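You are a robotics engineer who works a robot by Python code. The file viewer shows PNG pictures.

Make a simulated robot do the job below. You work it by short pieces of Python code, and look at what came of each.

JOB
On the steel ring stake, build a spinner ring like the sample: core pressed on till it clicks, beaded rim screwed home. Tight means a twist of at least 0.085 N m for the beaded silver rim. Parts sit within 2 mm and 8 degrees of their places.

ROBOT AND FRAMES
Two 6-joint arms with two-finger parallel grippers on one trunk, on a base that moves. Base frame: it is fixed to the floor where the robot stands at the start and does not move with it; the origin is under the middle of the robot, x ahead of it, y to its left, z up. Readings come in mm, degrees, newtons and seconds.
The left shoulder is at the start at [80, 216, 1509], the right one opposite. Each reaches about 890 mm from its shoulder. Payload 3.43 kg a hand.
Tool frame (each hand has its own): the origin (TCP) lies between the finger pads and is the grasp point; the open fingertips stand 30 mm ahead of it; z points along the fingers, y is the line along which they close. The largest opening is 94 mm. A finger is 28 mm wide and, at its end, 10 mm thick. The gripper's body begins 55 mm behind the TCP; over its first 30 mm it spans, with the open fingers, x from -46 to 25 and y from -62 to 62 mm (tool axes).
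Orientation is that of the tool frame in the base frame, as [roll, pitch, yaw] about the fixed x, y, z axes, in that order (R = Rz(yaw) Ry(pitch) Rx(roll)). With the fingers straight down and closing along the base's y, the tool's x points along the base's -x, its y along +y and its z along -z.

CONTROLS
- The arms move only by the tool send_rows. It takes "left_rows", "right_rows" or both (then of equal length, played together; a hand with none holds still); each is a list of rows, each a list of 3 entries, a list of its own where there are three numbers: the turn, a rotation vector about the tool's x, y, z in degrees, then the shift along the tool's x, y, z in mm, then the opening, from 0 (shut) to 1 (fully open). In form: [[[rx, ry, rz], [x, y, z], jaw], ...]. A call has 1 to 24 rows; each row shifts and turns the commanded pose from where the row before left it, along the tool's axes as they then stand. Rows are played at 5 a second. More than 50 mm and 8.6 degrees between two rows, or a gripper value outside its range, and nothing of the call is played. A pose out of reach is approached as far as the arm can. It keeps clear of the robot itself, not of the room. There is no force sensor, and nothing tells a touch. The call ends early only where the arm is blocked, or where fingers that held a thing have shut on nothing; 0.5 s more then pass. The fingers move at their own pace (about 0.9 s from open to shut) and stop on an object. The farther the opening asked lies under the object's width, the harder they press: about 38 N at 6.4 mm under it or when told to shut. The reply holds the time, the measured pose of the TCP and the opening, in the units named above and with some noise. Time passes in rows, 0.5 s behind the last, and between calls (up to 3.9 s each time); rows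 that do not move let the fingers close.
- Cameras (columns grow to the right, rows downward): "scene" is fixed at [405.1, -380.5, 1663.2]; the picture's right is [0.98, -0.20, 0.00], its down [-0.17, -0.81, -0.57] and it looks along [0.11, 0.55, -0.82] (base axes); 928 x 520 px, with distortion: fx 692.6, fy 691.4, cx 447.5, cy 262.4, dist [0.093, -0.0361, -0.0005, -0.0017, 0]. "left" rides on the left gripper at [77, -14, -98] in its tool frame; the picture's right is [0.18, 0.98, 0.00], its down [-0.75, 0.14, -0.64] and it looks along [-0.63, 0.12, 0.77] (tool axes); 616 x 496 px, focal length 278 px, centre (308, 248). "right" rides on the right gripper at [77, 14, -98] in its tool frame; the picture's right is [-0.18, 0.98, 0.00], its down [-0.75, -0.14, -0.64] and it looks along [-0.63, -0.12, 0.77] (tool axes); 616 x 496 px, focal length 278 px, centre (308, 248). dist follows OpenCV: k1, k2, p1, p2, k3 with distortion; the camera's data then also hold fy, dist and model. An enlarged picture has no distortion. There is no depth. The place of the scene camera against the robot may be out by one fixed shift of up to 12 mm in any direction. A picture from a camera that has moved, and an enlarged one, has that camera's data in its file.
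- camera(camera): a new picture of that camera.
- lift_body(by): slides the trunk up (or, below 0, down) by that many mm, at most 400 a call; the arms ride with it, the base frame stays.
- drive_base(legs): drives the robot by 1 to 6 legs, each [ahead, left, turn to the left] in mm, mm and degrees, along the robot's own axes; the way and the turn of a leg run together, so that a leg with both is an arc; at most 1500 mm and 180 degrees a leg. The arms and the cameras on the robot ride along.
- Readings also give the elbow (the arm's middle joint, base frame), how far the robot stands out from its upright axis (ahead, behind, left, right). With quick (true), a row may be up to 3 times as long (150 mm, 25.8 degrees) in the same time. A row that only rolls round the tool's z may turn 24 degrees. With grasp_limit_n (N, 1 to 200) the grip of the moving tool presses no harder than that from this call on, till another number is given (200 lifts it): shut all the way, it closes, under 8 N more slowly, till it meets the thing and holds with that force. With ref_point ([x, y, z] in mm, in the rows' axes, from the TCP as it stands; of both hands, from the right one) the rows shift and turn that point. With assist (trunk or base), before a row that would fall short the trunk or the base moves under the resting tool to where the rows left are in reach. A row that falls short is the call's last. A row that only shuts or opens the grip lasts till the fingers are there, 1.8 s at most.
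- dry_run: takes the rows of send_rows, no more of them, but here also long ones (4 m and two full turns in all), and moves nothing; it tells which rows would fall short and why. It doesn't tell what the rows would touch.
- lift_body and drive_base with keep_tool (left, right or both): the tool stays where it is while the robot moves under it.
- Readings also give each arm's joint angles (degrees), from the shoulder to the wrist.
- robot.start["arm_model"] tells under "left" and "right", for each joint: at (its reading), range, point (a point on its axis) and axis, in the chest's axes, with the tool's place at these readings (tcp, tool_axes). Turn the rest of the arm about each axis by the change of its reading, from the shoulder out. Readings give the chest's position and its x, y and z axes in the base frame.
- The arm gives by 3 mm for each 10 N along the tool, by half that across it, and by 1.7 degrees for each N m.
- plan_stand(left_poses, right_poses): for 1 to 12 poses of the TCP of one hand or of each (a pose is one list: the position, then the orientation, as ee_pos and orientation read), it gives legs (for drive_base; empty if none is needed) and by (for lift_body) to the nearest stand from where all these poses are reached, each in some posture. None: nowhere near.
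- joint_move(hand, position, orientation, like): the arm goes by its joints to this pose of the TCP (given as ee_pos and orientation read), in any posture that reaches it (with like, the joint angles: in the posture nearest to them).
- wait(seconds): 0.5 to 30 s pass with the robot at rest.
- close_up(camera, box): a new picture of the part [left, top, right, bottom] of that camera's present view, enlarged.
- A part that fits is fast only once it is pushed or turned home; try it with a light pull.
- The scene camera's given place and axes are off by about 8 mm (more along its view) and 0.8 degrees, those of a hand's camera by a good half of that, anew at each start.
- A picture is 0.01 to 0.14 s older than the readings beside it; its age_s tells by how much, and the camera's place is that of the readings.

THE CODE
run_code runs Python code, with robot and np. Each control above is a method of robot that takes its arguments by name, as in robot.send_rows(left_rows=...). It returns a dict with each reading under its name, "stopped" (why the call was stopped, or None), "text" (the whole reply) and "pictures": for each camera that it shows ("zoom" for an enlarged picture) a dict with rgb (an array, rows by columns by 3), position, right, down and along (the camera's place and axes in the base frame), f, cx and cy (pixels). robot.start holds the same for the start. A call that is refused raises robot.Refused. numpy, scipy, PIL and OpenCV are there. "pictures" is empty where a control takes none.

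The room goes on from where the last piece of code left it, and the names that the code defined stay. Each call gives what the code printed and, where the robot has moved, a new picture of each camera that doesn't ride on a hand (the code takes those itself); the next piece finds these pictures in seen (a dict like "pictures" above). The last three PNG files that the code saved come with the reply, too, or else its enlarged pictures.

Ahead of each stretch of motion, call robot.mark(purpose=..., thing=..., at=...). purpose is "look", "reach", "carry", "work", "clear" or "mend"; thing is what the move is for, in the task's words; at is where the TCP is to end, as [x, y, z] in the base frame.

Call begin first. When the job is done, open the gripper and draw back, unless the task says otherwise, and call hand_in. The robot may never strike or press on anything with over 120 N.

Request:
begin()

```text
The code runs in /workdir/runs/start0.
time: 0.0
left_ee_pos: [567.7, 293.8, 1087.9]
left_orientation: [180.0, 0.0, 180.0]
left_opening: 93.9
left_joint angles: [9.0, 25.3, 0.0, 89.0, 0.0, -114.3, -9.0]
left_elbow: [268.3, 245.6, 1199.4]
right_ee_pos: [417.3, -196.6, 999.8]
right_orientation: [-180.0, 0.1, -179.9]
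right_opening: 93.7
right_joint angles: [-3.2, -2.2, 0.0, 109.7, 0.0, -107.4, 3.2]
right_elbow: [103.9, -215.3, 1146.1]
trunk travel left (down, up): [-840.0, 0.0]
robot x, y, heading: [-0.4, -0.3, 0.1]
stands out: [613.0, 332.0, 355.0, 304.0]
chest position: [0.4, -0.5, 1509.1]
chest axes: [[1.0, 0.0, -0.0002], [0.0, 1.0, 0.0], [0.0002, 0.0, 1.0]]
at 0 s; pictures: scene
```

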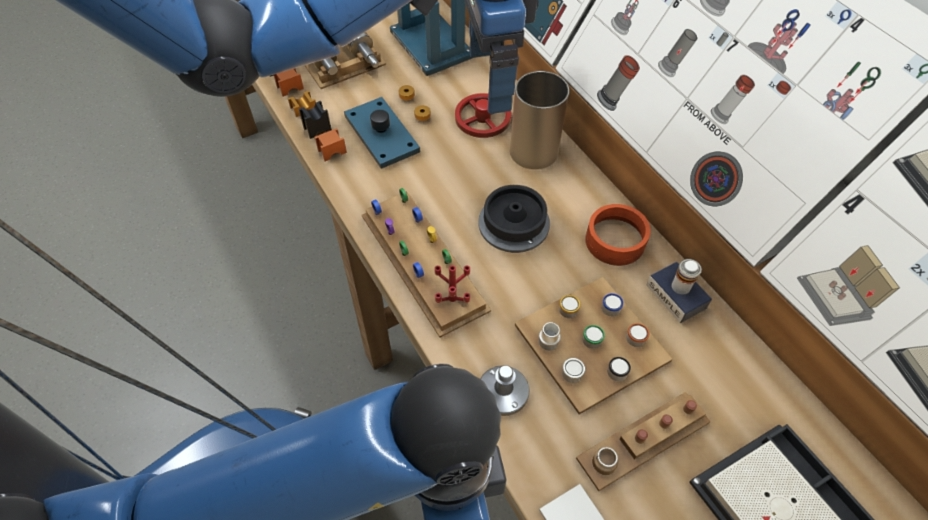

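```python
from PIL import Image
import json
print({k:v for k,v in robot.start.items() if k not in('pictures','text')})
def save(p,name):
    Image.fromarray(p['rgb']).save(name)
Z={}
for n,b in dict(sample=[640,240,730,330],tray=[510,270,680,420],stake=[465,350,545,420]).items():
    r=robot.close_up(camera='scene',box=b)
    Z[n]=r['pictures']['zoom']; save(Z[n],n+'.png')
    print({k:v for k,v in Z[n].items() if k!='rgb'},Z[n]['rgb'].shape)
```

```text
{'stopped': None, 'time': 0.0, 'left_ee_pos': [567.7, 293.8, 1087.9], 'left_orientation': [180.0, 0.0, 180.0], 'left_opening': 93.9, 'left_joint angles': [9.0, 25.3, 0.0, 89.0, 0.0, -114.3, -9.0], 'left_elbow': [268.3, 245.6, 1199.4], 'right_ee_pos': [417.3, -196.6, 999.8], 'right_orientation': [-180.0, 0.1, -179.9], 'right_opening': 93.7, 'right_joint angles': [-3.2, -2.2, 0.0, 109.7, 0.0, -107.4, 3.2], 'right_elbow': [103.9, -215.3, 1146.1], 'trunk travel left (down, up)': [-840.0, 0.0], 'robot x, y, heading': [-0.4, -0.3, 0.1], 'stands out': [613.0, 332.0, 355.0, 304.0], 'chest position': [0.4, -0.5, 1509.1], 'chest axes': [[1.0, 0.0, -0.0002], [0.0, 1.0, 0.0], [0.0002, 0.0, 1.0]], 'arm_model': {'left': {'at': [9.0, 25.27, 0.0, 89.01, 0.0, -114.28, -9.0], 'range': [[-107.0, 107.0], [-66.0, 124.0], [0.0, 0.0], [2.0, 147.0], [-164.0, 164.0], [-115.0, 115.0], [-172.0, 172.0]], 'point': [[79.6, 215.6, 102.1], [79.7, 215.6, 0.2], [125.5, 222.9, -98.1], [265.6, 245.0, -311.7], [372.1, 261.9, -303.6], [566.5, 292.7, -214.8], [566.5, 292.7, -284.8]], 'axis': [[-0.0002, 0.0, 1.0], [0.1564, -0.9877, 0.0], [0.0, 0.0, 0.0], [0.1564, -0.9877, 0.0], [-0.9003, -0.1426, -0.4114], [0.1564, -0.9877, 0.0], [-0.0002, -0.0001, 1.0]], 'slides': [False, False, False, False, False, False, False], 'tcp': [566.6, 292.7, -419.8], 'tool_axes':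 [[-1.0, 0.0, -0.0002], [0.0, 1.0, 0.0001], [0.0002, 0.0001, -1.0]]}, 'right': {'at': [-3.2, -2.23, 0.0, 109.69, -0.01, -107.45, 3.17], 'range': [[-107.0, 107.0], [-66.0, 124.0], [0.0, 0.0], [2.0, 147.0], [-164.0, 164.0], [-115.0, 115.0], [-172.0, 172.0]], 'point': [[79.6, -215.7, 102.1], [79.7, -215.7, 0.2], [75.5, -215.9, -108.4], [102.6, -214.4, -363.4], [210.5, -208.3, -368.2], [416.1, -196.9, -303.3], [416.2, -196.9, -373.3]], 'axis': [[0.0002, 0.0, -1.0], [0.0558, -0.9984, 0.0], [0.0, 0.0, 0.0], [0.0558, -0.9984, 0.0], [0.9524, 0.0532, 0.3002], [0.0557, -0.9984, 0.0002], [0.0004, -0.0002, -1.0]], 'slides': [False, False, False, False, False, False, False], 'tcp': [416.2, -196.9, -508.3], 'tool_axes': [[-1.0, -0.0005, -0.0004], [-0.0005, 1.0, -0.0002], [0.0004, -0.0002, -1.0]]}}}
{'position': array([ 405.1, -380.5, 1663.2]), 'right': array([ 0.9797, -0.2004,  0.    ]), 'down': array([-0.1652, -0.8079, -0.5656]), 'along': array([ 0.1133,  0.5541, -0.8247]), 'f': 4008.3, 'cx': -897.2, 'cy': 128.7, 'age_s': 0.047} (518, 928, 3)
{'position': array([ 405.1, -380.5, 1663.2]), 'right': array([ 0.9797, -0.2004,  0.    ]), 'down': array([-0.1652, -0.8079, -0.5656]), 'along': array([ 0.1133,  0.5541, -0.8247]), 'f': 2401.1, 'cx': -43.7, 'cy': -26.5, 'age_s': 0.047} (518, 928, 3)
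{'position': array([ 405.1, -380.5, 1663.2]), 'right': array([ 0.9797, -0.2004,  0.    ]), 'down': array([-0.1652, -0.8079, -0.5656]), 'along': array([ 0.1133,  0.5541, -0.8247]), 'f': 5153.6, 'cx': 37.0, 'cy': -651.5, 'age_s': 0.047} (518, 928, 3)
at 0 s; pictures: sample.png, tray.png, stake.png
```

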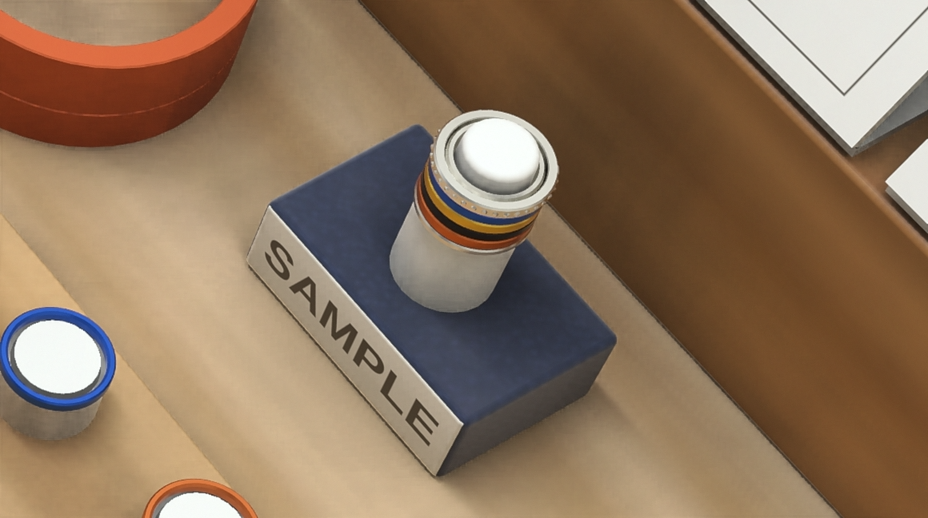

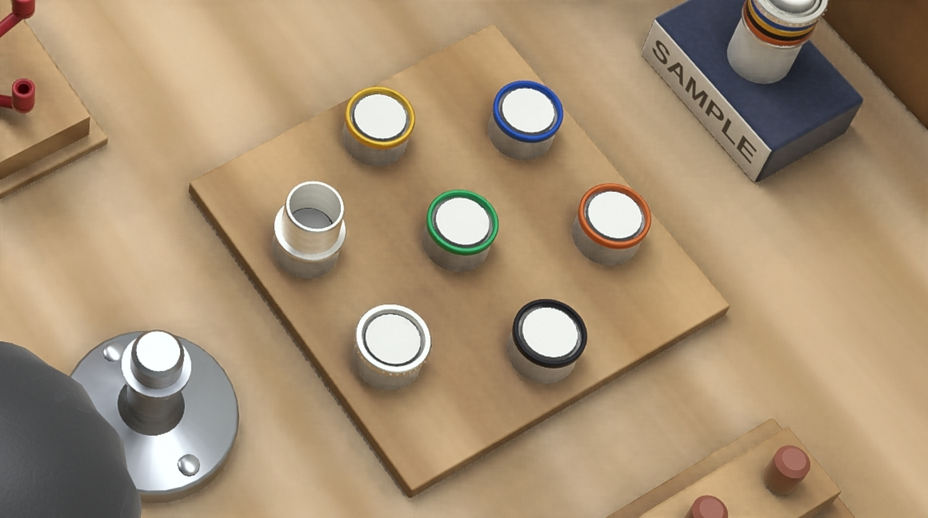

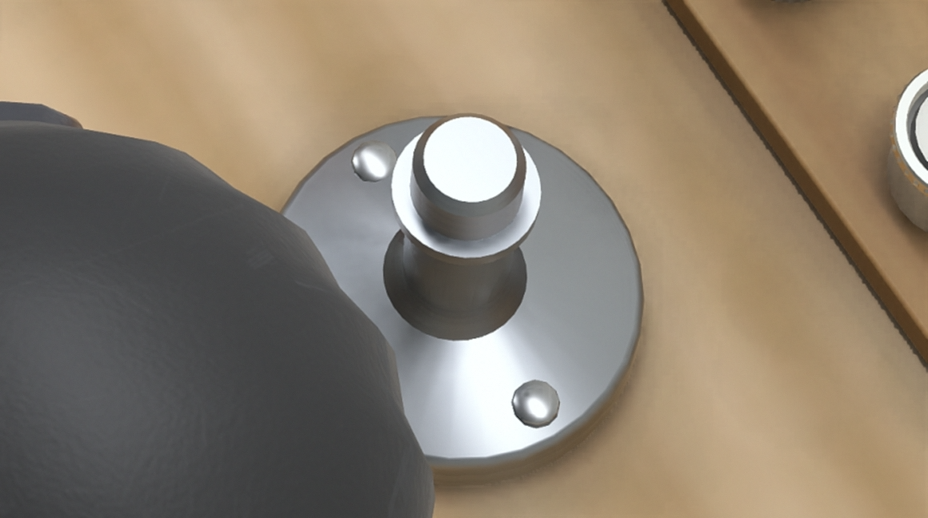

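```python
for n,b in dict(sample2=[667,254,707,294]).items():
    r=robot.close_up(camera='scene',box=b)
    Z[n]=r['pictures']['zoom']; save(Z[n],n+'.png')
    print({k:v for k,v in Z[n].items() if k!='rgb'},Z[n]['rgb'].shape)
for c in ['left','right']:
    r=robot.camera(camera=c); Z[c+'0']=r['pictures'][c]; save(Z[c+'0'],c+'0.png')
    print({k:v for k,v in Z[c+'0'].items() if k!='rgb'})
print(r['text'])
```

```text
{'position': array([ 405.1, -380.5, 1663.2]), 'right': array([ 0.9797, -0.2004,  0.    ]), 'down': array([-0.1652, -0.8079, -0.5656]), 'along': array([ 0.1133,  0.5541, -0.8247]), 'f': 9018.7, 'cx': -2627.0, 'cy': 108.5, 'age_s': 0.047} (518, 928, 3)
{'position': array([ 490.9,  278.1, 1185.8]), 'right': array([-1.850e-01,  9.827e-01, -2.000e-04]), 'down': array([0.7534, 0.1419, 0.6421]), 'along': array([ 0.631 ,  0.1186, -0.7667]), 'f': 278.0, 'cx': 308.0, 'cy': 248.0, 'age_s': 0.038}
{'position': array([ 338.6, -182.2, 1097.5]), 'right': array([1.851e-01, 9.827e-01, 1.000e-04]), 'down': array([ 0.754 , -0.1421,  0.6413]), 'along': array([ 0.6302, -0.1187, -0.7673]), 'f': 278.0, 'cx': 308.0, 'cy': 248.0, 'age_s': 0.027}
taken
at 0 s; pictures: sample2.png, left0.png, right0.png
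```

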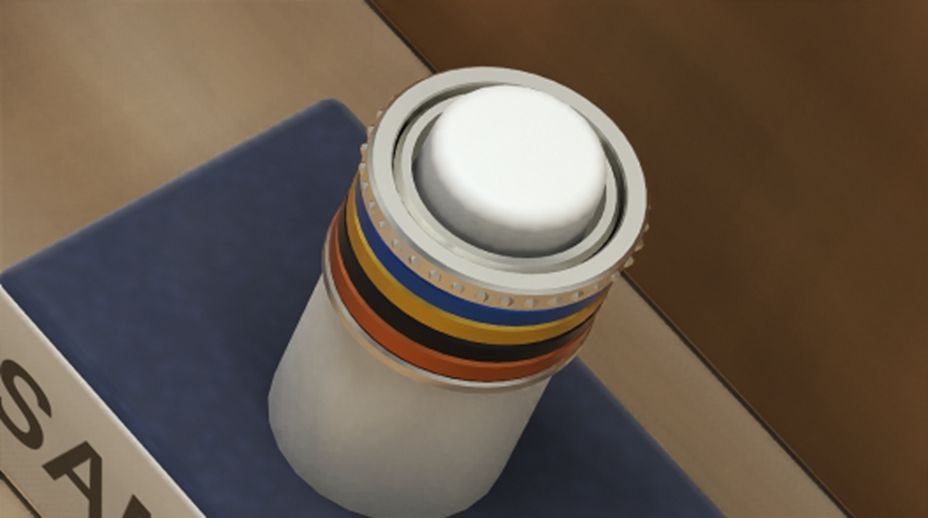

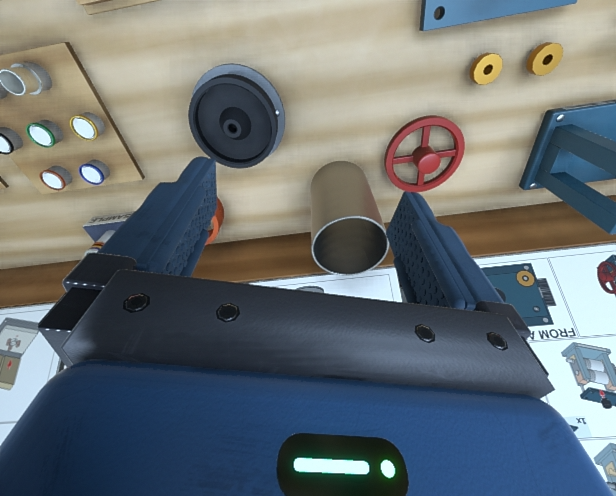

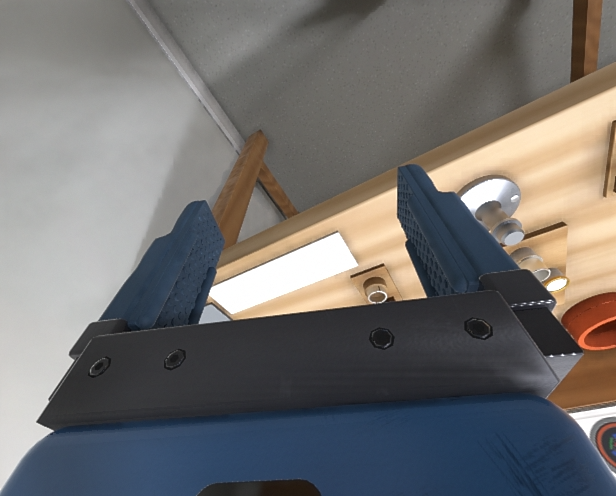

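```python
def zoom(cam,b,n):
    r=robot.close_up(camera=cam,box=b)
    Z[n]=r['pictures']['zoom']; save(Z[n],n+'.png')
    print(n,{k:v for k,v in Z[n].items() if k in('f','cx','cy')},Z[n]['rgb'].shape)
    return Z[n]
zoom('left',[0,40,170,210],'ltray')
zoom('right',[450,165,590,305],'rstake')
zoom('scene',[530,312,570,352],'core')
```

```text
ltray {'f': 811.0, 'cx': 898.6, 'cy': 606.9} (496, 616, 3)
rstake {'f': 984.8, 'cx': -443.1, 'cy': 294.1} (496, 616, 3)
core {'f': 8982.2, 'cx': -862.5, 'cy': -643.4} (518, 928, 3)
at 0 s; pictures: ltray.png, rstake.png, core.png
```

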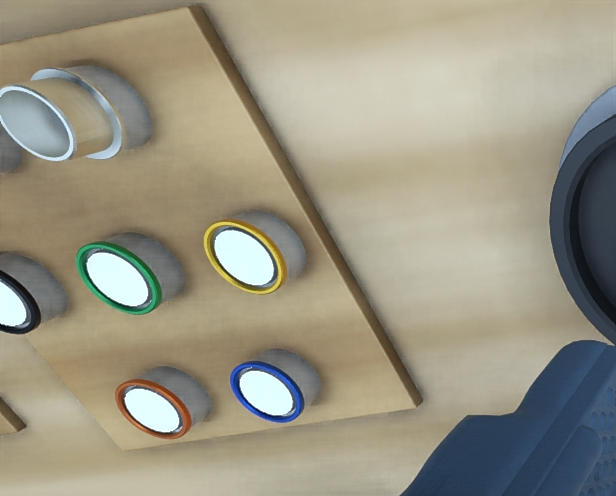

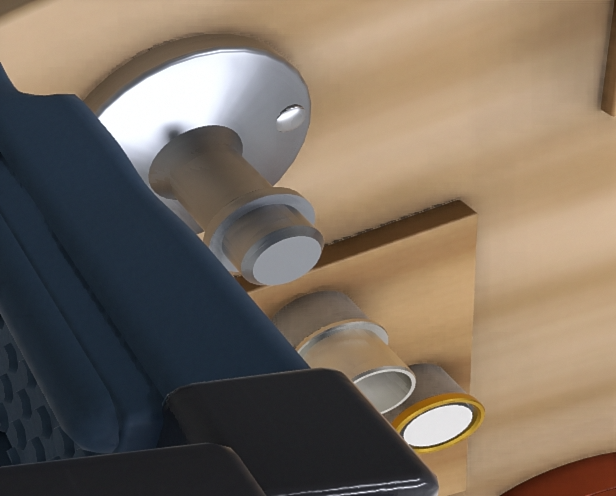

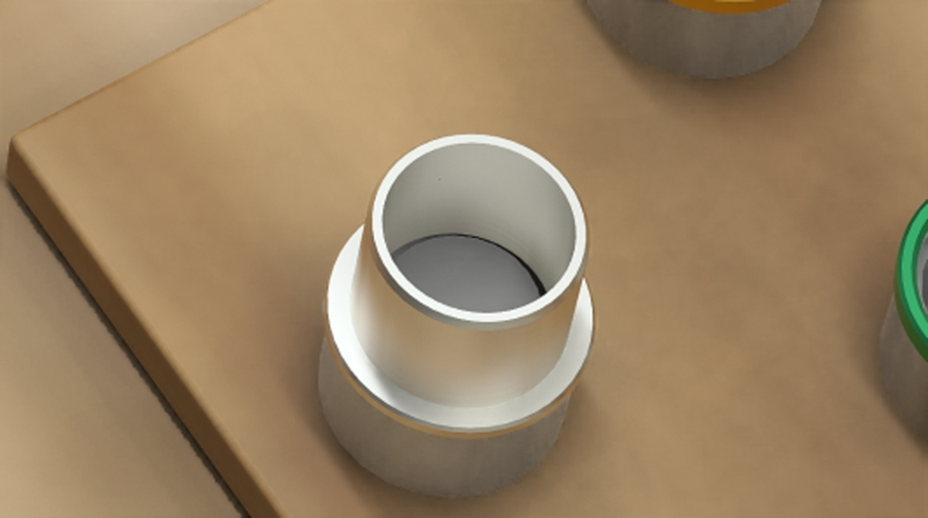

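```python
def ray(p,uv):
    d=np.array(p['along'])+np.array(p['right'])*(uv[0]-p['cx'])/p['f']+np.array(p['down'])*(uv[1]-p['cy'])/p.get('fy',p['f'])
    return np.array(p['position'],float),d/np.linalg.norm(d)
def tri(obs):
    A=np.zeros((3,3));b=np.zeros(3);R=[]
    for p,uv in obs:
        o,d=ray(p,uv);M=np.eye(3)-np.outer(d,d);A+=M;b+=M@o;R.append((o,M))
    x=np.linalg.solve(A,b)
    return x.round(1),[round(float(np.linalg.norm(M@(x-o))),1) for o,M in R]
def onz(p,uv,z):
    o,d=ray(p,uv);return o+d*(z-o[2])/d[2]
def proj(p,X):
    v=np.array(X,float)-p['position'];w=v@p['along']
    return np.stack([p['cx']+p['f']*(v@p['right'])/w,p['cy']+p['f']*(v@p['down'])/w],-1)
T=Z['tray'];L=Z['ltray'];Rr=Z['rstake']
print('yellow',tri([(T,(380,116)),(L,(245,256))]),tri([(T,(380,116)),(Rr,(439,425))]),tri([(L,(245,256)),(Rr,(439,425))]))
print('green',tri([(T,(462,221)),(L,(118,278))]))
print('blue',tri([(T,(528,110)),(L,(267,392))]))
print('orange',tri([(T,(615,215)),(L,(153,409))]))
print('core',tri([(T,(315,206)),(L,(35,123))]),tri([(T,(315,206)),(Rr,(378,391))]),tri([(L,(35,123)),(Rr,(378,391))]))
print('stake',tri([(Z['stake'],(470,158)),(Rr,(287,260))]))
zoom('scene',[554,350,594,390],'rim')
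zoom('scene',[618,315,658,355],'orange')
zoom('scene',[570,385,720,495],'other')
```

```text
yellow (array([645.6,  51.8, 867.6]), [15.0, 15.0]) (array([663.2,  75. , 850.8]), [9.8, 9.8]) (array([627.4,  58.7, 875.8]), [1.7, 1.7])
green (array([662.5,   1.4, 868.2]), [14.3, 14.3])
blue (array([703.7,  42.3, 866.2]), [14.2, 14.2])
orange (array([720.5,  -8.2, 866.8]), [13.9, 13.9])
core (array([605.1,  10.9, 886. ]), [14.8, 14.8]) (array([623.2,  34.1, 864.4]), [9.5, 9.5]) (array([588.5,  18.4, 891.7]), [0.8, 0.8])
stake (array([549. , -17.6, 874.2]), [8.4, 8.4])
rim {'f': 9000.5, 'cx': -1173.3, 'cy': -1135.8} (518, 928, 3)
orange {'f': 9000.5, 'cx': -1995.6, 'cy': -680.4} (518, 928, 3)
other {'f': 3286.8, 'cx': -461.9, 'cy': -575.0} (518, 928, 3)
at 0 s; pictures: rim.png, orange.png, other.png
```

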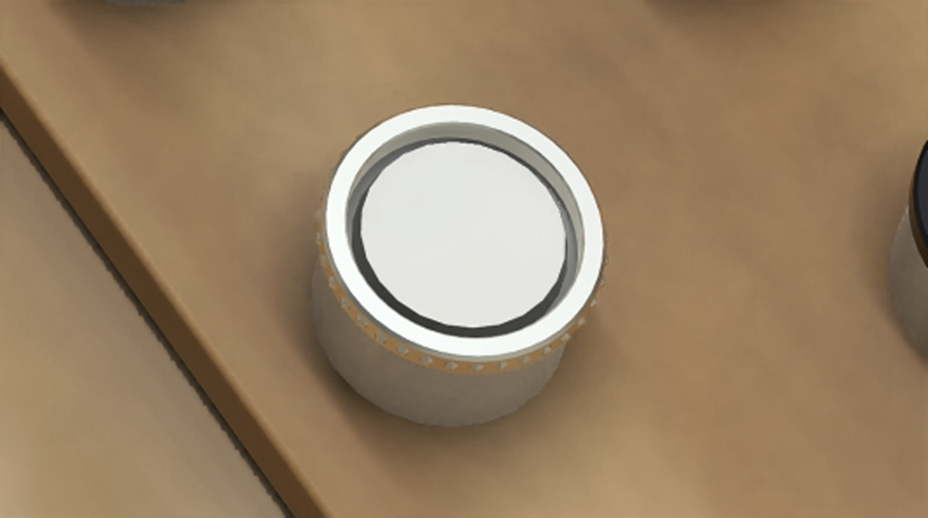

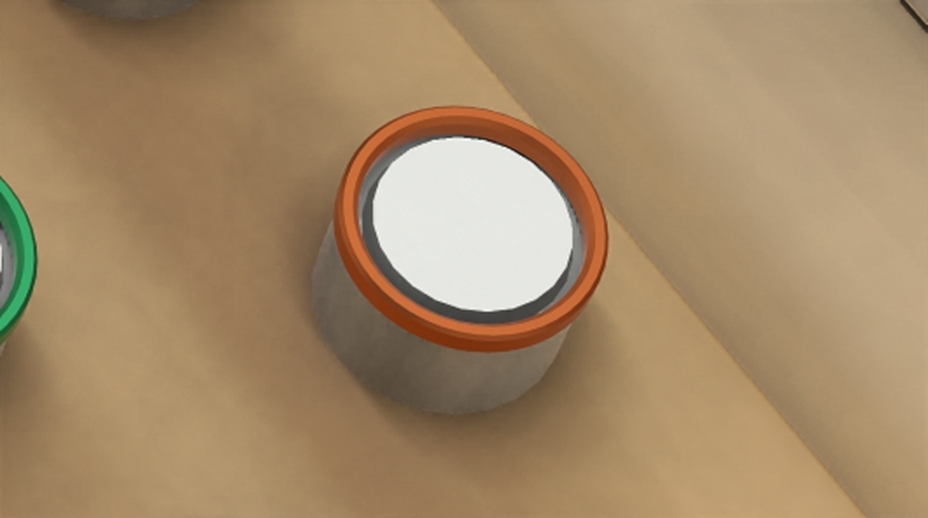

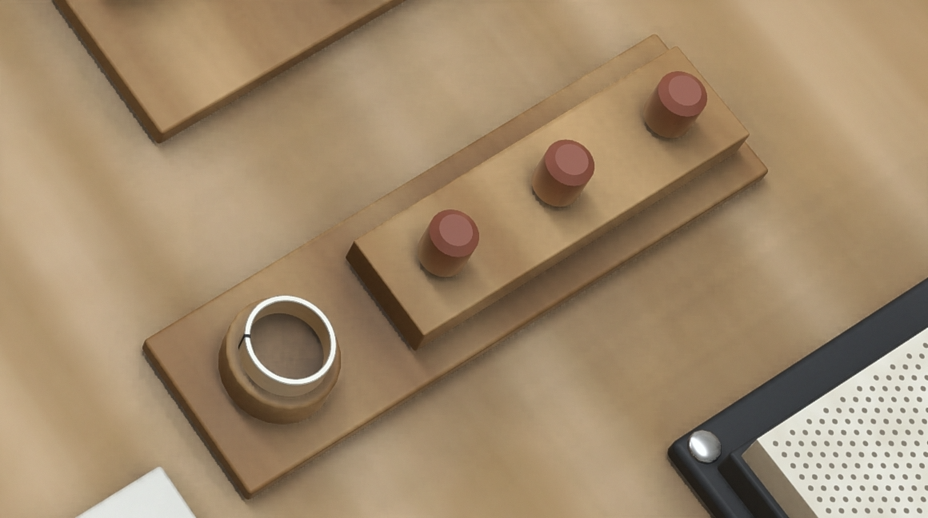

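```python
import cv2
from scipy.spatial.transform import Rotation as Rot
from scipy.optimize import least_squares
S0=robot.start['pictures']['scene']
print({k:v for k,v in S0.items() if k!='rgb'})
K=np.array([[692.6,0,447.5],[0,691.4,262.4],[0,0,1]]);D=np.array([0.093,-0.0361,-0.0005,-0.0017,0])
def sc(uv,z):
    n=cv2.undistortPoints(np.array([[uv]],float),K,D)[0,0]
    d=S0['along']+S0['right']*n[0]+S0['down']*n[1]
    return S0['position']+d*(z-S0['position'][2])/d[2]
off=np.mean([np.array([627.4,58.7,875.8])-onz(T,(380,116),875.8),np.array([588.5,18.4,891.7])-onz(T,(315,206),891.7)],0)
print('off',off,np.array([627.4,58.7,875.8])-onz(T,(380,116),875.8))
P={}
for n,uv in dict(yellow=(380,116),green=(462,221),blue=(528,110),orange=(615,215),black=(550,332),rim=(393,338)).items():
    P[n]=onz(T,uv,875.8)+off;print(n,P[n].round(1))
P['core']=onz(T,(315,206),891.7)+off
Zs=dict(Z['stake']);Zs['position']=Zs['position']+off
print('stake',tri([(Zs,(470,158)),(Rr,(287,260))]))
for uv in [(255,85),(335,215),(430,365),(520,518),(570,125),(928,480)]:
    print('bench',uv,(sc(uv,850)+off).round())
for uv in [(378,365),(245,135)]:
    print('leg',uv,(sc(uv,0)+off).round())
for uv in [(150,465),(230,415),(305,413)]:
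    print('base',uv,(sc(uv,250)+off).round())
S1=dict(S0);
print('cup top',[(onz(Z['left0'],(350,245),z).round(),(sc((542,90),z)+off).round()) for z in (950,970,990)])
print('sample',(sc((689,268),925)+off).round())
poses=[[list(map(float,P[n]+[0,0,28])),[180,0,180]] for n in ['orange','blue','yellow','black']]+[[[530,-33,915],[180,0,180]],[[530,-33,980],[180,0,180]]]
poses=[p[0]+p[1] for p in poses]
print(robot.plan_stand(right_poses=poses)['text'])
print(robot.plan_stand(left_poses=poses)['text'])
zoom('right',[60,150,560,400],'rfing')
zoom('scene',[280,0,640,200],'far')
```

```text
{'position': array([ 405.1, -380.5, 1663.2]), 'right': array([ 0.9797, -0.2004,  0.    ]), 'down': array([-0.1652, -0.8079, -0.5656]), 'along': array([ 0.1133,  0.5541, -0.8247]), 'f': 692.6, 'cx': 447.5, 'cy': 262.4, 'fy': 691.4, 'dist': array([ 0.093 , -0.0361, -0.0005, -0.0017,  0.    ]), 'model': 'radial', 'age_s': 0.047}
off [-3.08010351e+01  7.49744467e+00  5.68434189e-14] [-3.12541462e+01  7.28297292e+00  1.13686838e-13]
yellow [627.9  58.9 875.8]
green [644.1   9.2 875.8]
blue [684.1  50.1 875.8]
orange [7.007e+02 2.000e-01 8.758e+02]
black [660.9 -40.5 875.8]
rim [604.7 -31.4 875.8]
stake (array([514.4, -35.5, 910.2]), [0.8, 0.8])
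bench (255, 85) [239. 598. 850.]
bench (335, 215) [339. 291. 850.]
bench (430, 365) [432.  20. 850.]
bench (520, 518) [ 496. -185.  850.]
bench (570, 125) [737. 401. 850.]
bench (928, 480) [ 961. -231.  850.]
leg (378, 365) [358. 459.   0.]
leg (245, 135) [  53. 1376.    0.]
base (150, 465) [-120.  209.  250.]
base (230, 415) [ 37. 283. 250.]
base (305, 413) [192. 254. 250.]
cup top [(array([672., 359., 950.]), array([673., 384., 950.])), (array([657., 352., 970.]), array([665., 363., 970.])), (array([641., 345., 990.]), array([657., 342., 990.]))]
sample [775.  53. 925.]
legs: [[225.0, 75.0, 0.0], [0.0, 0.0, 15.0]]
by: 0.0
legs: [[300.0, -75.0, 0.0]]
by: 0.0
rfing {'f': 342.4, 'cx': 305.5, 'cy': 214.7} (496, 616, 3)
far {'f': 1797.5, 'cx': 431.4, 'cy': 676.4} (518, 928, 3)
at 0 s; pictures: scene, rfing.png, far.png
```

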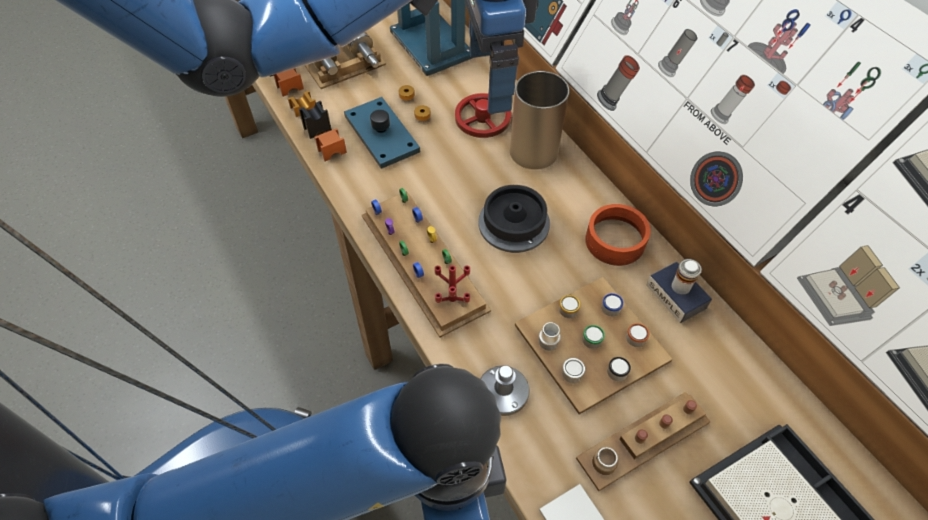

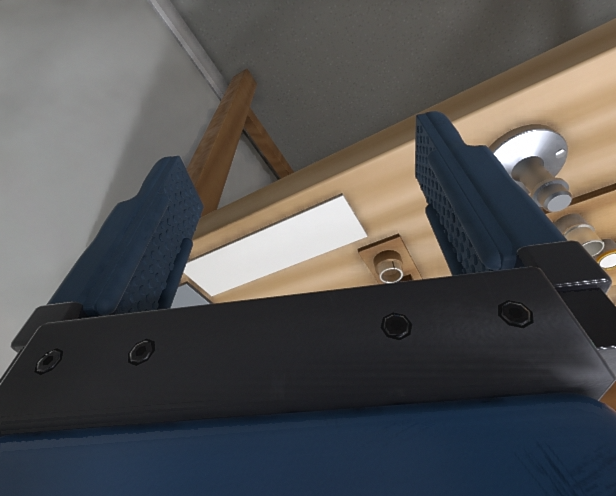

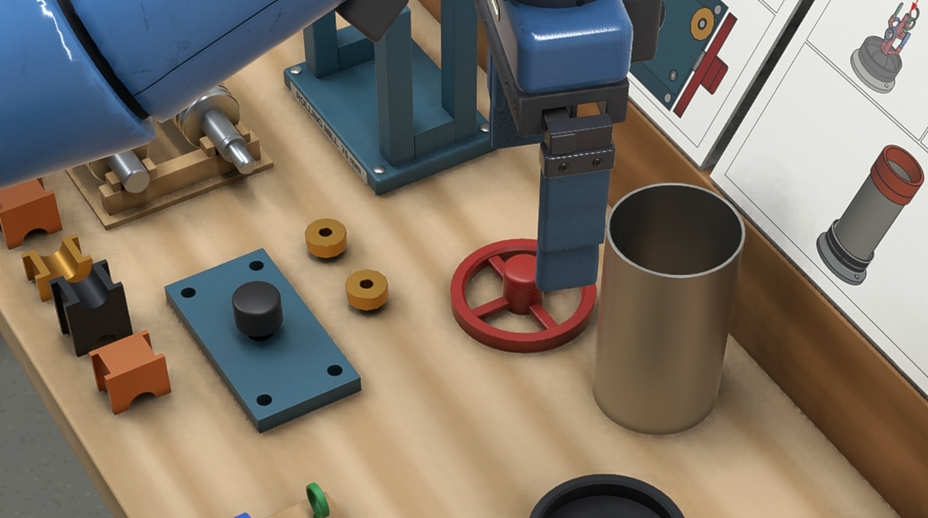

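```python
F=dict(Z['far']);F['position']=F['position']+off
for uv in [(378,185),(397,163),(460,138),(487,130),(322,70)]:
    print(uv,onz(F,uv,865).round())
L0=Z['left0']
for uv in [(527,186),(552,110),(545,170),(560,135)]:
    print(uv,onz(L0,uv,865).round())
zoom('left',[480,80,616,260],'lmill')
for z in (900,930,960,1000): print(z,onz(L0,(612,225),z).round())
```

```text
(378, 185) [528. 557. 865.]
(397, 163) [545. 576. 865.]
(460, 138) [592. 593. 865.]
(487, 130) [611. 597. 865.]
(322, 70) [512. 683. 865.]
(527, 186) [603. 582. 865.]
(552, 110) [519. 547. 865.]
(545, 170) [580. 589. 865.]
(560, 135) [540. 575. 865.]
lmill {'f': 765.9, 'cx': -232.7, 'cy': 462.9} (496, 616, 3)
900 [619. 690. 900.]
930 [605. 647. 930.]
960 [592. 603. 960.]
1000 [ 574.  546. 1000.]
at 0 s; pictures: lmill.png
```

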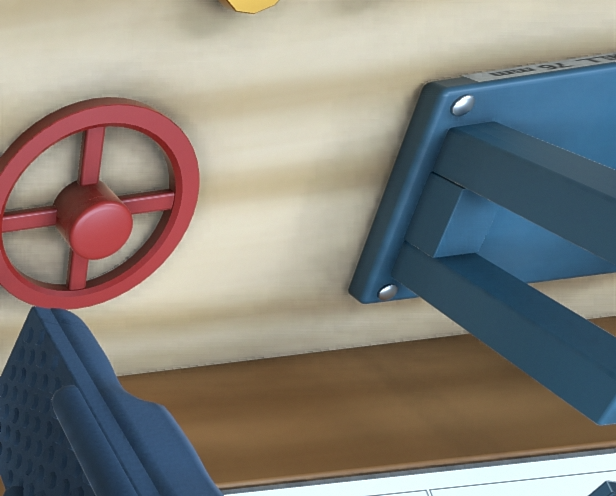

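```python
robot.mark(purpose='reach',thing='ring core',at=[536,-68,1000])
r=robot.drive_base(legs=[[95,45,10]])
print(r['text'])
r=robot.camera(camera='right');Z['r1']=r['pictures']['right'];save(Z['r1'],'r1.png')
print(r.keys());print({k:v for k,v in Z['r1'].items() if k!='rgb'})
```

```text
time: 1.7
left_ee_pos: [595.6, 438.4, 1088.7]
left_orientation: [179.9, 0.2, -169.9]
left_opening: 93.9
left_joint angles: [9.0, 25.3, 0.0, 89.0, 0.0, -114.3, -9.0]
left_elbow: [308.1, 338.5, 1195.2]
right_ee_pos: [533.9, -69.6, 999.8]
right_orientation: [-180.0, 0.1, -169.8]
right_opening: 93.7
right_joint angles: [-3.2, -2.2, 0.0, 109.7, 0.0, -107.5, 3.2]
right_elbow: [229.2, -140.2, 1144.7]
trunk travel left (down, up): [-840.0, 0.0]
robot x, y, heading: [89.5, 49.2, 10.1]
stands out: [611.0, 391.0, 369.0, 369.0]
chest position: [88.8, 49.6, 1508.7]
chest axes: [[0.9844, 0.1761, 0.0014], [-0.1761, 0.9844, 0.0012], [-0.0012, -0.0014, 1.0]]
dict_keys(['stopped', 'text', 'taken', 'pictures'])
{'position': array([ 453. ,  -69.2, 1097.3]), 'right': array([0.0074, 1.    , 0.0015]), 'down': array([ 0.7664, -0.0066,  0.6424]), 'along': array([ 0.6424, -0.0037, -0.7664]), 'f': 278.0, 'cx': 308.0, 'cy': 248.0, 'age_s': 0.024}
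at 2 s; pictures: scene, r1.png
```

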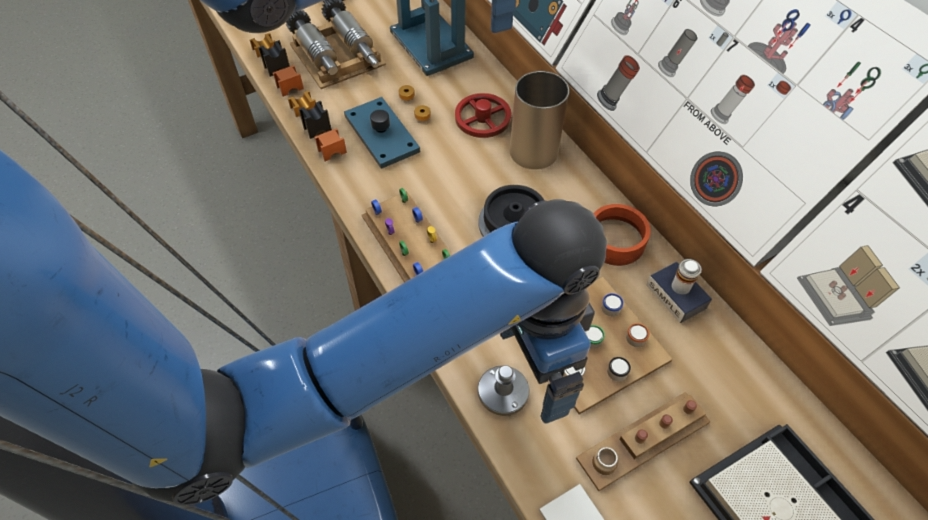

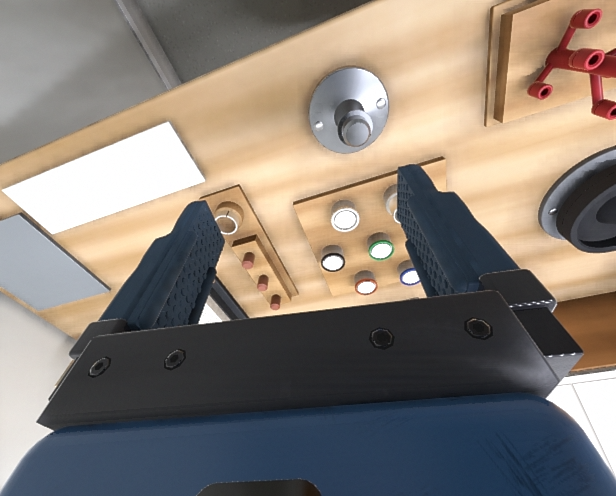

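```python
V={}  # view -> dict of pictures
def zbox(cam,c,w,h=None):
    W,H=(616,496) if cam!='scene' else (928,520)
    h=h or w*H/W
    x0=min(max(c[0]-w/2,0),W-w);y0=min(max(c[1]-h/2,0),H-h)
    return robot.close_up(camera=cam,box=[int(round(x0)),int(round(y0)),int(round(x0+w)),int(round(y0+h))])['pictures']['zoom']
def mosaic(ps,name,cols=2):
    ims=[p['rgb'] if isinstance(p,dict) else p for p in ps]
    while len(ims)%cols: ims.append(np.zeros_like(ims[0]))
    Image.fromarray(np.vstack([np.hstack(ims[i:i+cols]) for i in range(0,len(ims),cols)])).save(name)
v={'full':Z['r1']}
for n,(c,w) in dict(stake=((353,122),80),rim=((345,215),70),green=((380,247),70),black=((332,259),70),orange=((366,283),70),fa=((200,225),90),fb=((412,190),90)).items():
    v[n]=zbox('right',c,w);print(n,v[n]['position'],v[n]['along'],v[n]['f'],v[n]['cx'],v[n]['cy'])
V[1]=v
mosaic([v['stake'],v['rim'],v['green'],v['black']],'m1.png')
mosaic([v['fa'],v['fb']],'m2.png')
zoom('scene',[465,350,605,430],'sc1')
```

```text
stake [ 453.   -69.2 1097.3] [ 0.6424 -0.0037 -0.7664] 2140.3 -38.5 1218.2
rim [ 453.   -69.2 1097.3] [ 0.6424 -0.0037 -0.7664] 2446.0 -17.6 538.4
green [ 453.   -69.2 1097.3] [ 0.6424 -0.0037 -0.7664] 2446.0 -325.6 256.8
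black [ 453.   -69.2 1097.3] [ 0.6424 -0.0037 -0.7664] 2446.0 96.8 151.2
orange [ 453.   -69.2 1097.3] [ 0.6424 -0.0037 -0.7664] 2446.0 -202.4 -60.0
fa [ 453.   -69.2 1097.3] [ 0.6424 -0.0037 -0.7664] 1902.5 1047.2 405.4
fb [ 453.   -69.2 1097.3] [ 0.6424 -0.0037 -0.7664] 1902.5 -403.8 645.0
sc1 {'f': 4500.2, 'cx': -102.1, 'cy': -567.4} (518, 928, 3)
at 2 s; pictures: m1.png, m2.png, sc1.png
```

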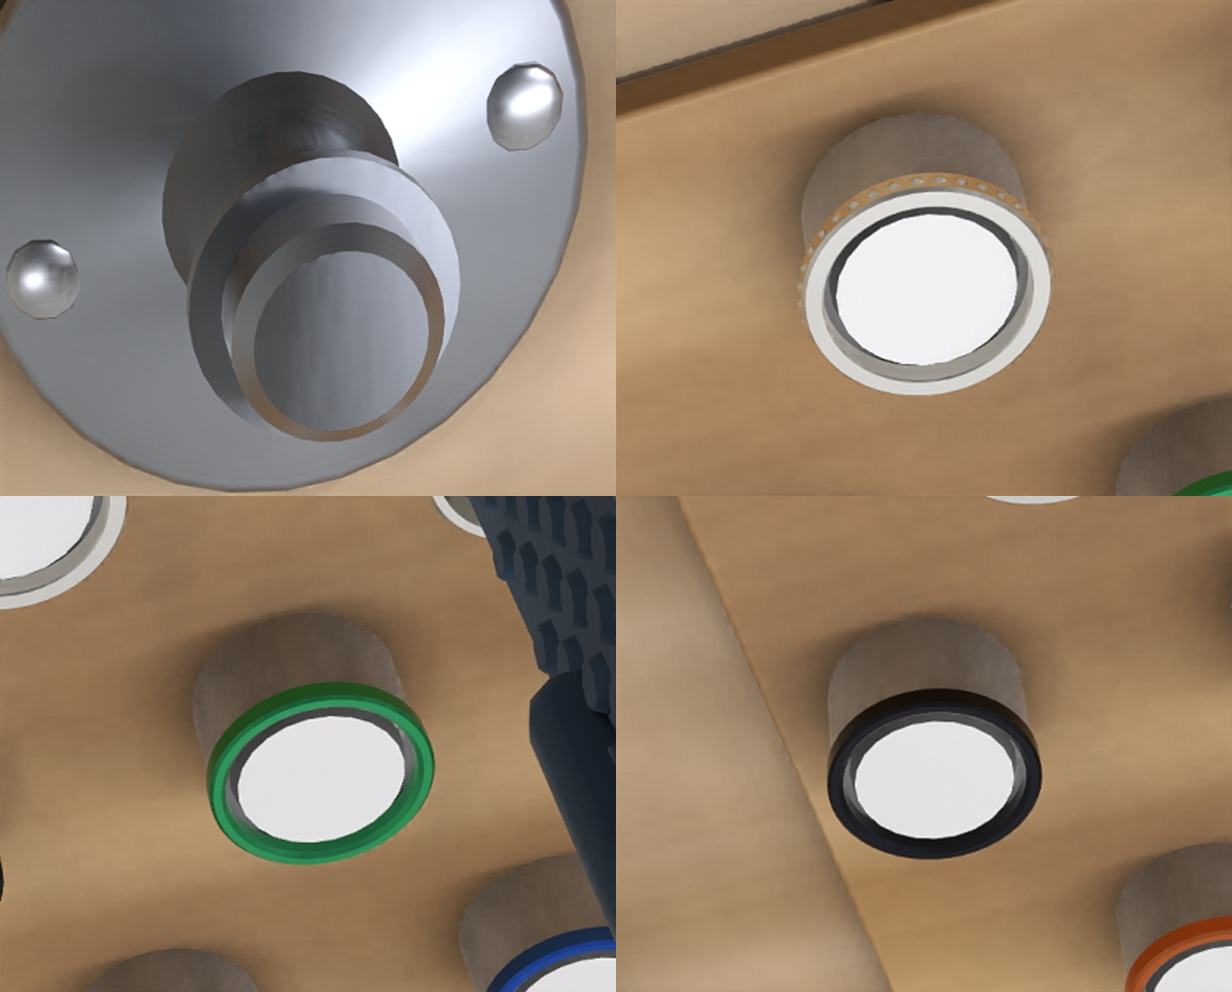

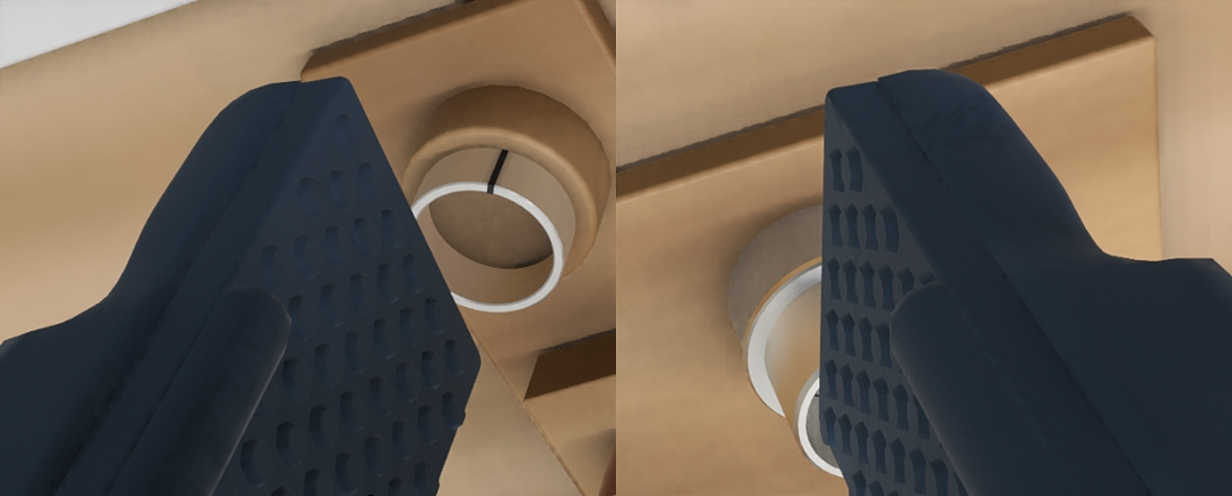

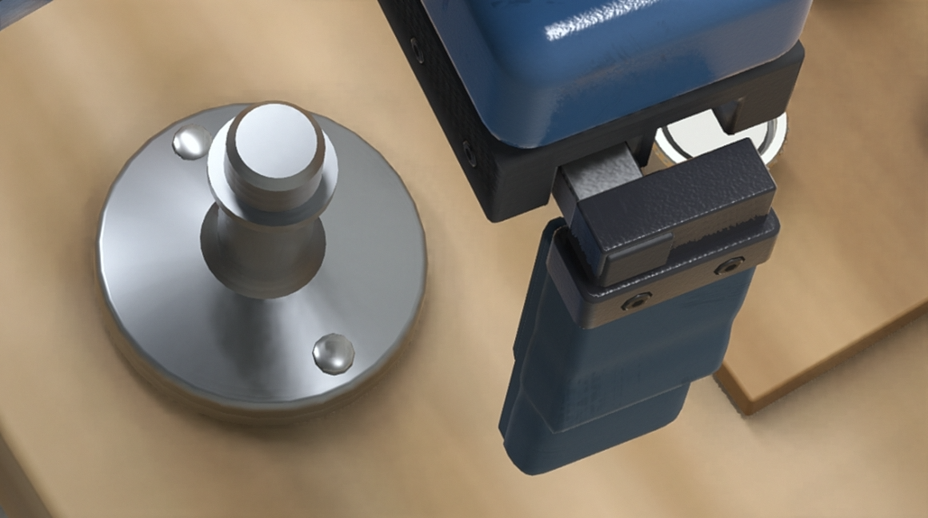

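```python
def Rm(o): return Rot.from_euler('xyz',o,degrees=True).as_matrix()
YAW=-169.8
R0=Rm([180,0,YAW])
st=dict(p=np.array([533.9,-69.6,999.8]),R=Rm([-180,0.1,-169.8]),j=1.0)
last={}
def show(r):
    global last; last=r
    Rmeas=Rm(r['right_orientation'])
    print('t',r['time'],'pos',r['right_ee_pos'],'ori',r['right_orientation'],'open',r['right_opening'],'| meas-cmd',(np.array(r['right_ee_pos'])-st['p']).round(2),
      Rot.from_matrix(Rmeas@st['R'].T).as_rotvec(degrees=True).round(2),'stopped',r['stopped'],'j',r['right_joint angles'],'trunk',r['trunk travel left (down, up)'])
def mkrows(poses):
    p,R=st['p'].copy(),st['R'].copy();rows=[]
    for q,Q,j in poses:
        rows.append([[float(a) for a in Rot.from_matrix(R.T@Q).as_rotvec(degrees=True)],[float(a) for a in R.T@(q-p)],float(j)]);p,R=q,Q
    return rows
def play(poses,**kw):
    rows=mkrows(poses)
    r=robot.send_rows(right_rows=rows,**kw)
    st['p'],st['R'],st['j']=np.array(poses[-1][0],float),poses[-1][1],poses[-1][2]
    show(r);return r
def ease(n):
    t=np.arange(1,n+1)/n;return 0.5-0.5*np.cos(np.pi*t)
def line(q,n,Q=None,j=None,frm=None,lin=False):
    p,R,j0=frm or (st['p'],st['R'],st['j']);q=np.array(q,float)
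    Q=R if Q is None else Q;j=j0 if j is None else j
    rv=Rot.from_matrix(R.T@Q).as_rotvec()
    return [(p+(q-p)*s,R@Rot.from_rotvec(rv*s).as_matrix(),j0+(j-j0)*s) for s in (np.arange(1,n+1)/n if lin else ease(n))]
tgt=[588,18,945]
robot.mark(purpose='reach',thing='ring core',at=tgt)
r=play(line(tgt,7,R0,46/94))
print(r['text'],r['pictures'].keys())
v={'full':robot.camera(camera='right')['pictures']['right']};V[2]=v;save(v['full'],'r2.png')
```

```text
t 3.8 pos [588.9, 19.9, 944.5] ori [180.0, -0.4, -170.0] open 45.0 | meas-cmd [ 0.9  1.9 -0.5] [-0.07  0.39 -0.2 ] stopped None j [-13.4, 9.7, 0.0, 85.6, 0.1, -95.6, 13.4] trunk [-840.0, 0.0]
time: 3.8
left_ee_pos: [597.1, 441.1, 1087.7]
left_orientation: [-180.0, 0.1, -169.9]
left_opening: 93.9
left_joint angles: [9.0, 25.3, 0.0, 88.9, 0.0, -114.2, -9.0]
left_elbow: [309.0, 339.7, 1198.3]
right_ee_pos: [588.9, 19.9, 944.5]
right_orientation: [180.0, -0.4, -170.0]
right_opening: 45.0
right_joint angles: [-13.4, 9.7, 0.0, 85.6, 0.1, -95.6, 13.4]
right_elbow: [296.0, -107.0, 1158.6]
right joints allow a turn about the tool's z of: [150.0, -180.0]
trunk travel left (down, up): [-840.0, 0.0]
robot x, y, heading: [89.7, 49.4, 10.1]
stands out: [613.0, 391.0, 369.0, 369.0]
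chest position: [91.0, 51.9, 1508.2]
chest axes: [[0.9844, 0.176, -0.0001], [-0.176, 0.9844, 0.0001], [0.0001, 0.0, 1.0]] dict_keys([])
at 4 s; pictures: scene, r2.png
```

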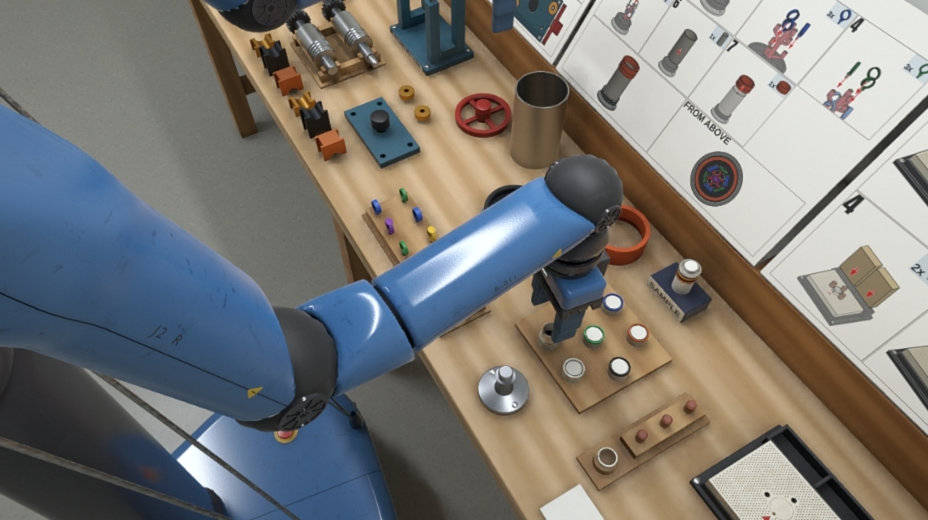

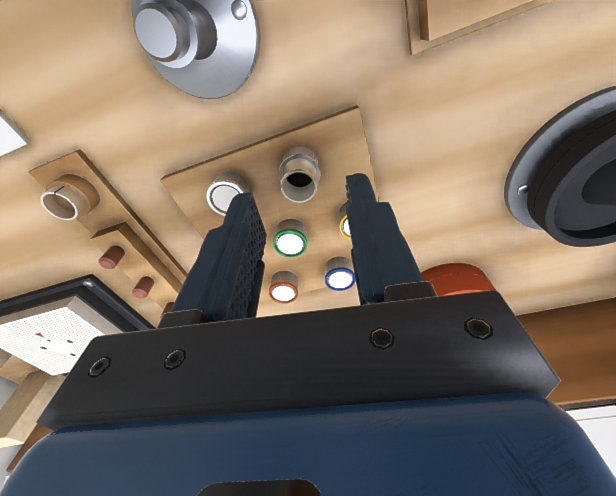

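```python
v=V[2]
for n,(c,w) in dict(stake=((165,42),105),core=((300,175),85),rim=((226,195),75),green=((290,240),70),orange=((284,289),70),blue=((340,276),70),fa=((243,222),90),fb=((365,200),90)).items():
    v[n]=zbox('right',c,w)
print(v['full']['position'],v['full']['along'],v['fb']['position'],v['fb']['along'])
mosaic([v['stake'],v['core'],v['rim'],v['green']],'m1.png')
mosaic([v['fa'],v['fb'],v['orange'],v['blue']],'m2.png')
zoom('scene',[520,295,610,375],'sc2')
```

```text
[ 510.    20.6 1044.1] [ 0.6373 -0.005  -0.7706] [ 510.    20.6 1044.1] [ 0.6373 -0.005  -0.7706]
sc2 {'f': 4491.1, 'cx': -295.3, 'cy': -211.1} (518, 928, 3)
at 4 s; pictures: m1.png, m2.png, sc2.png
```

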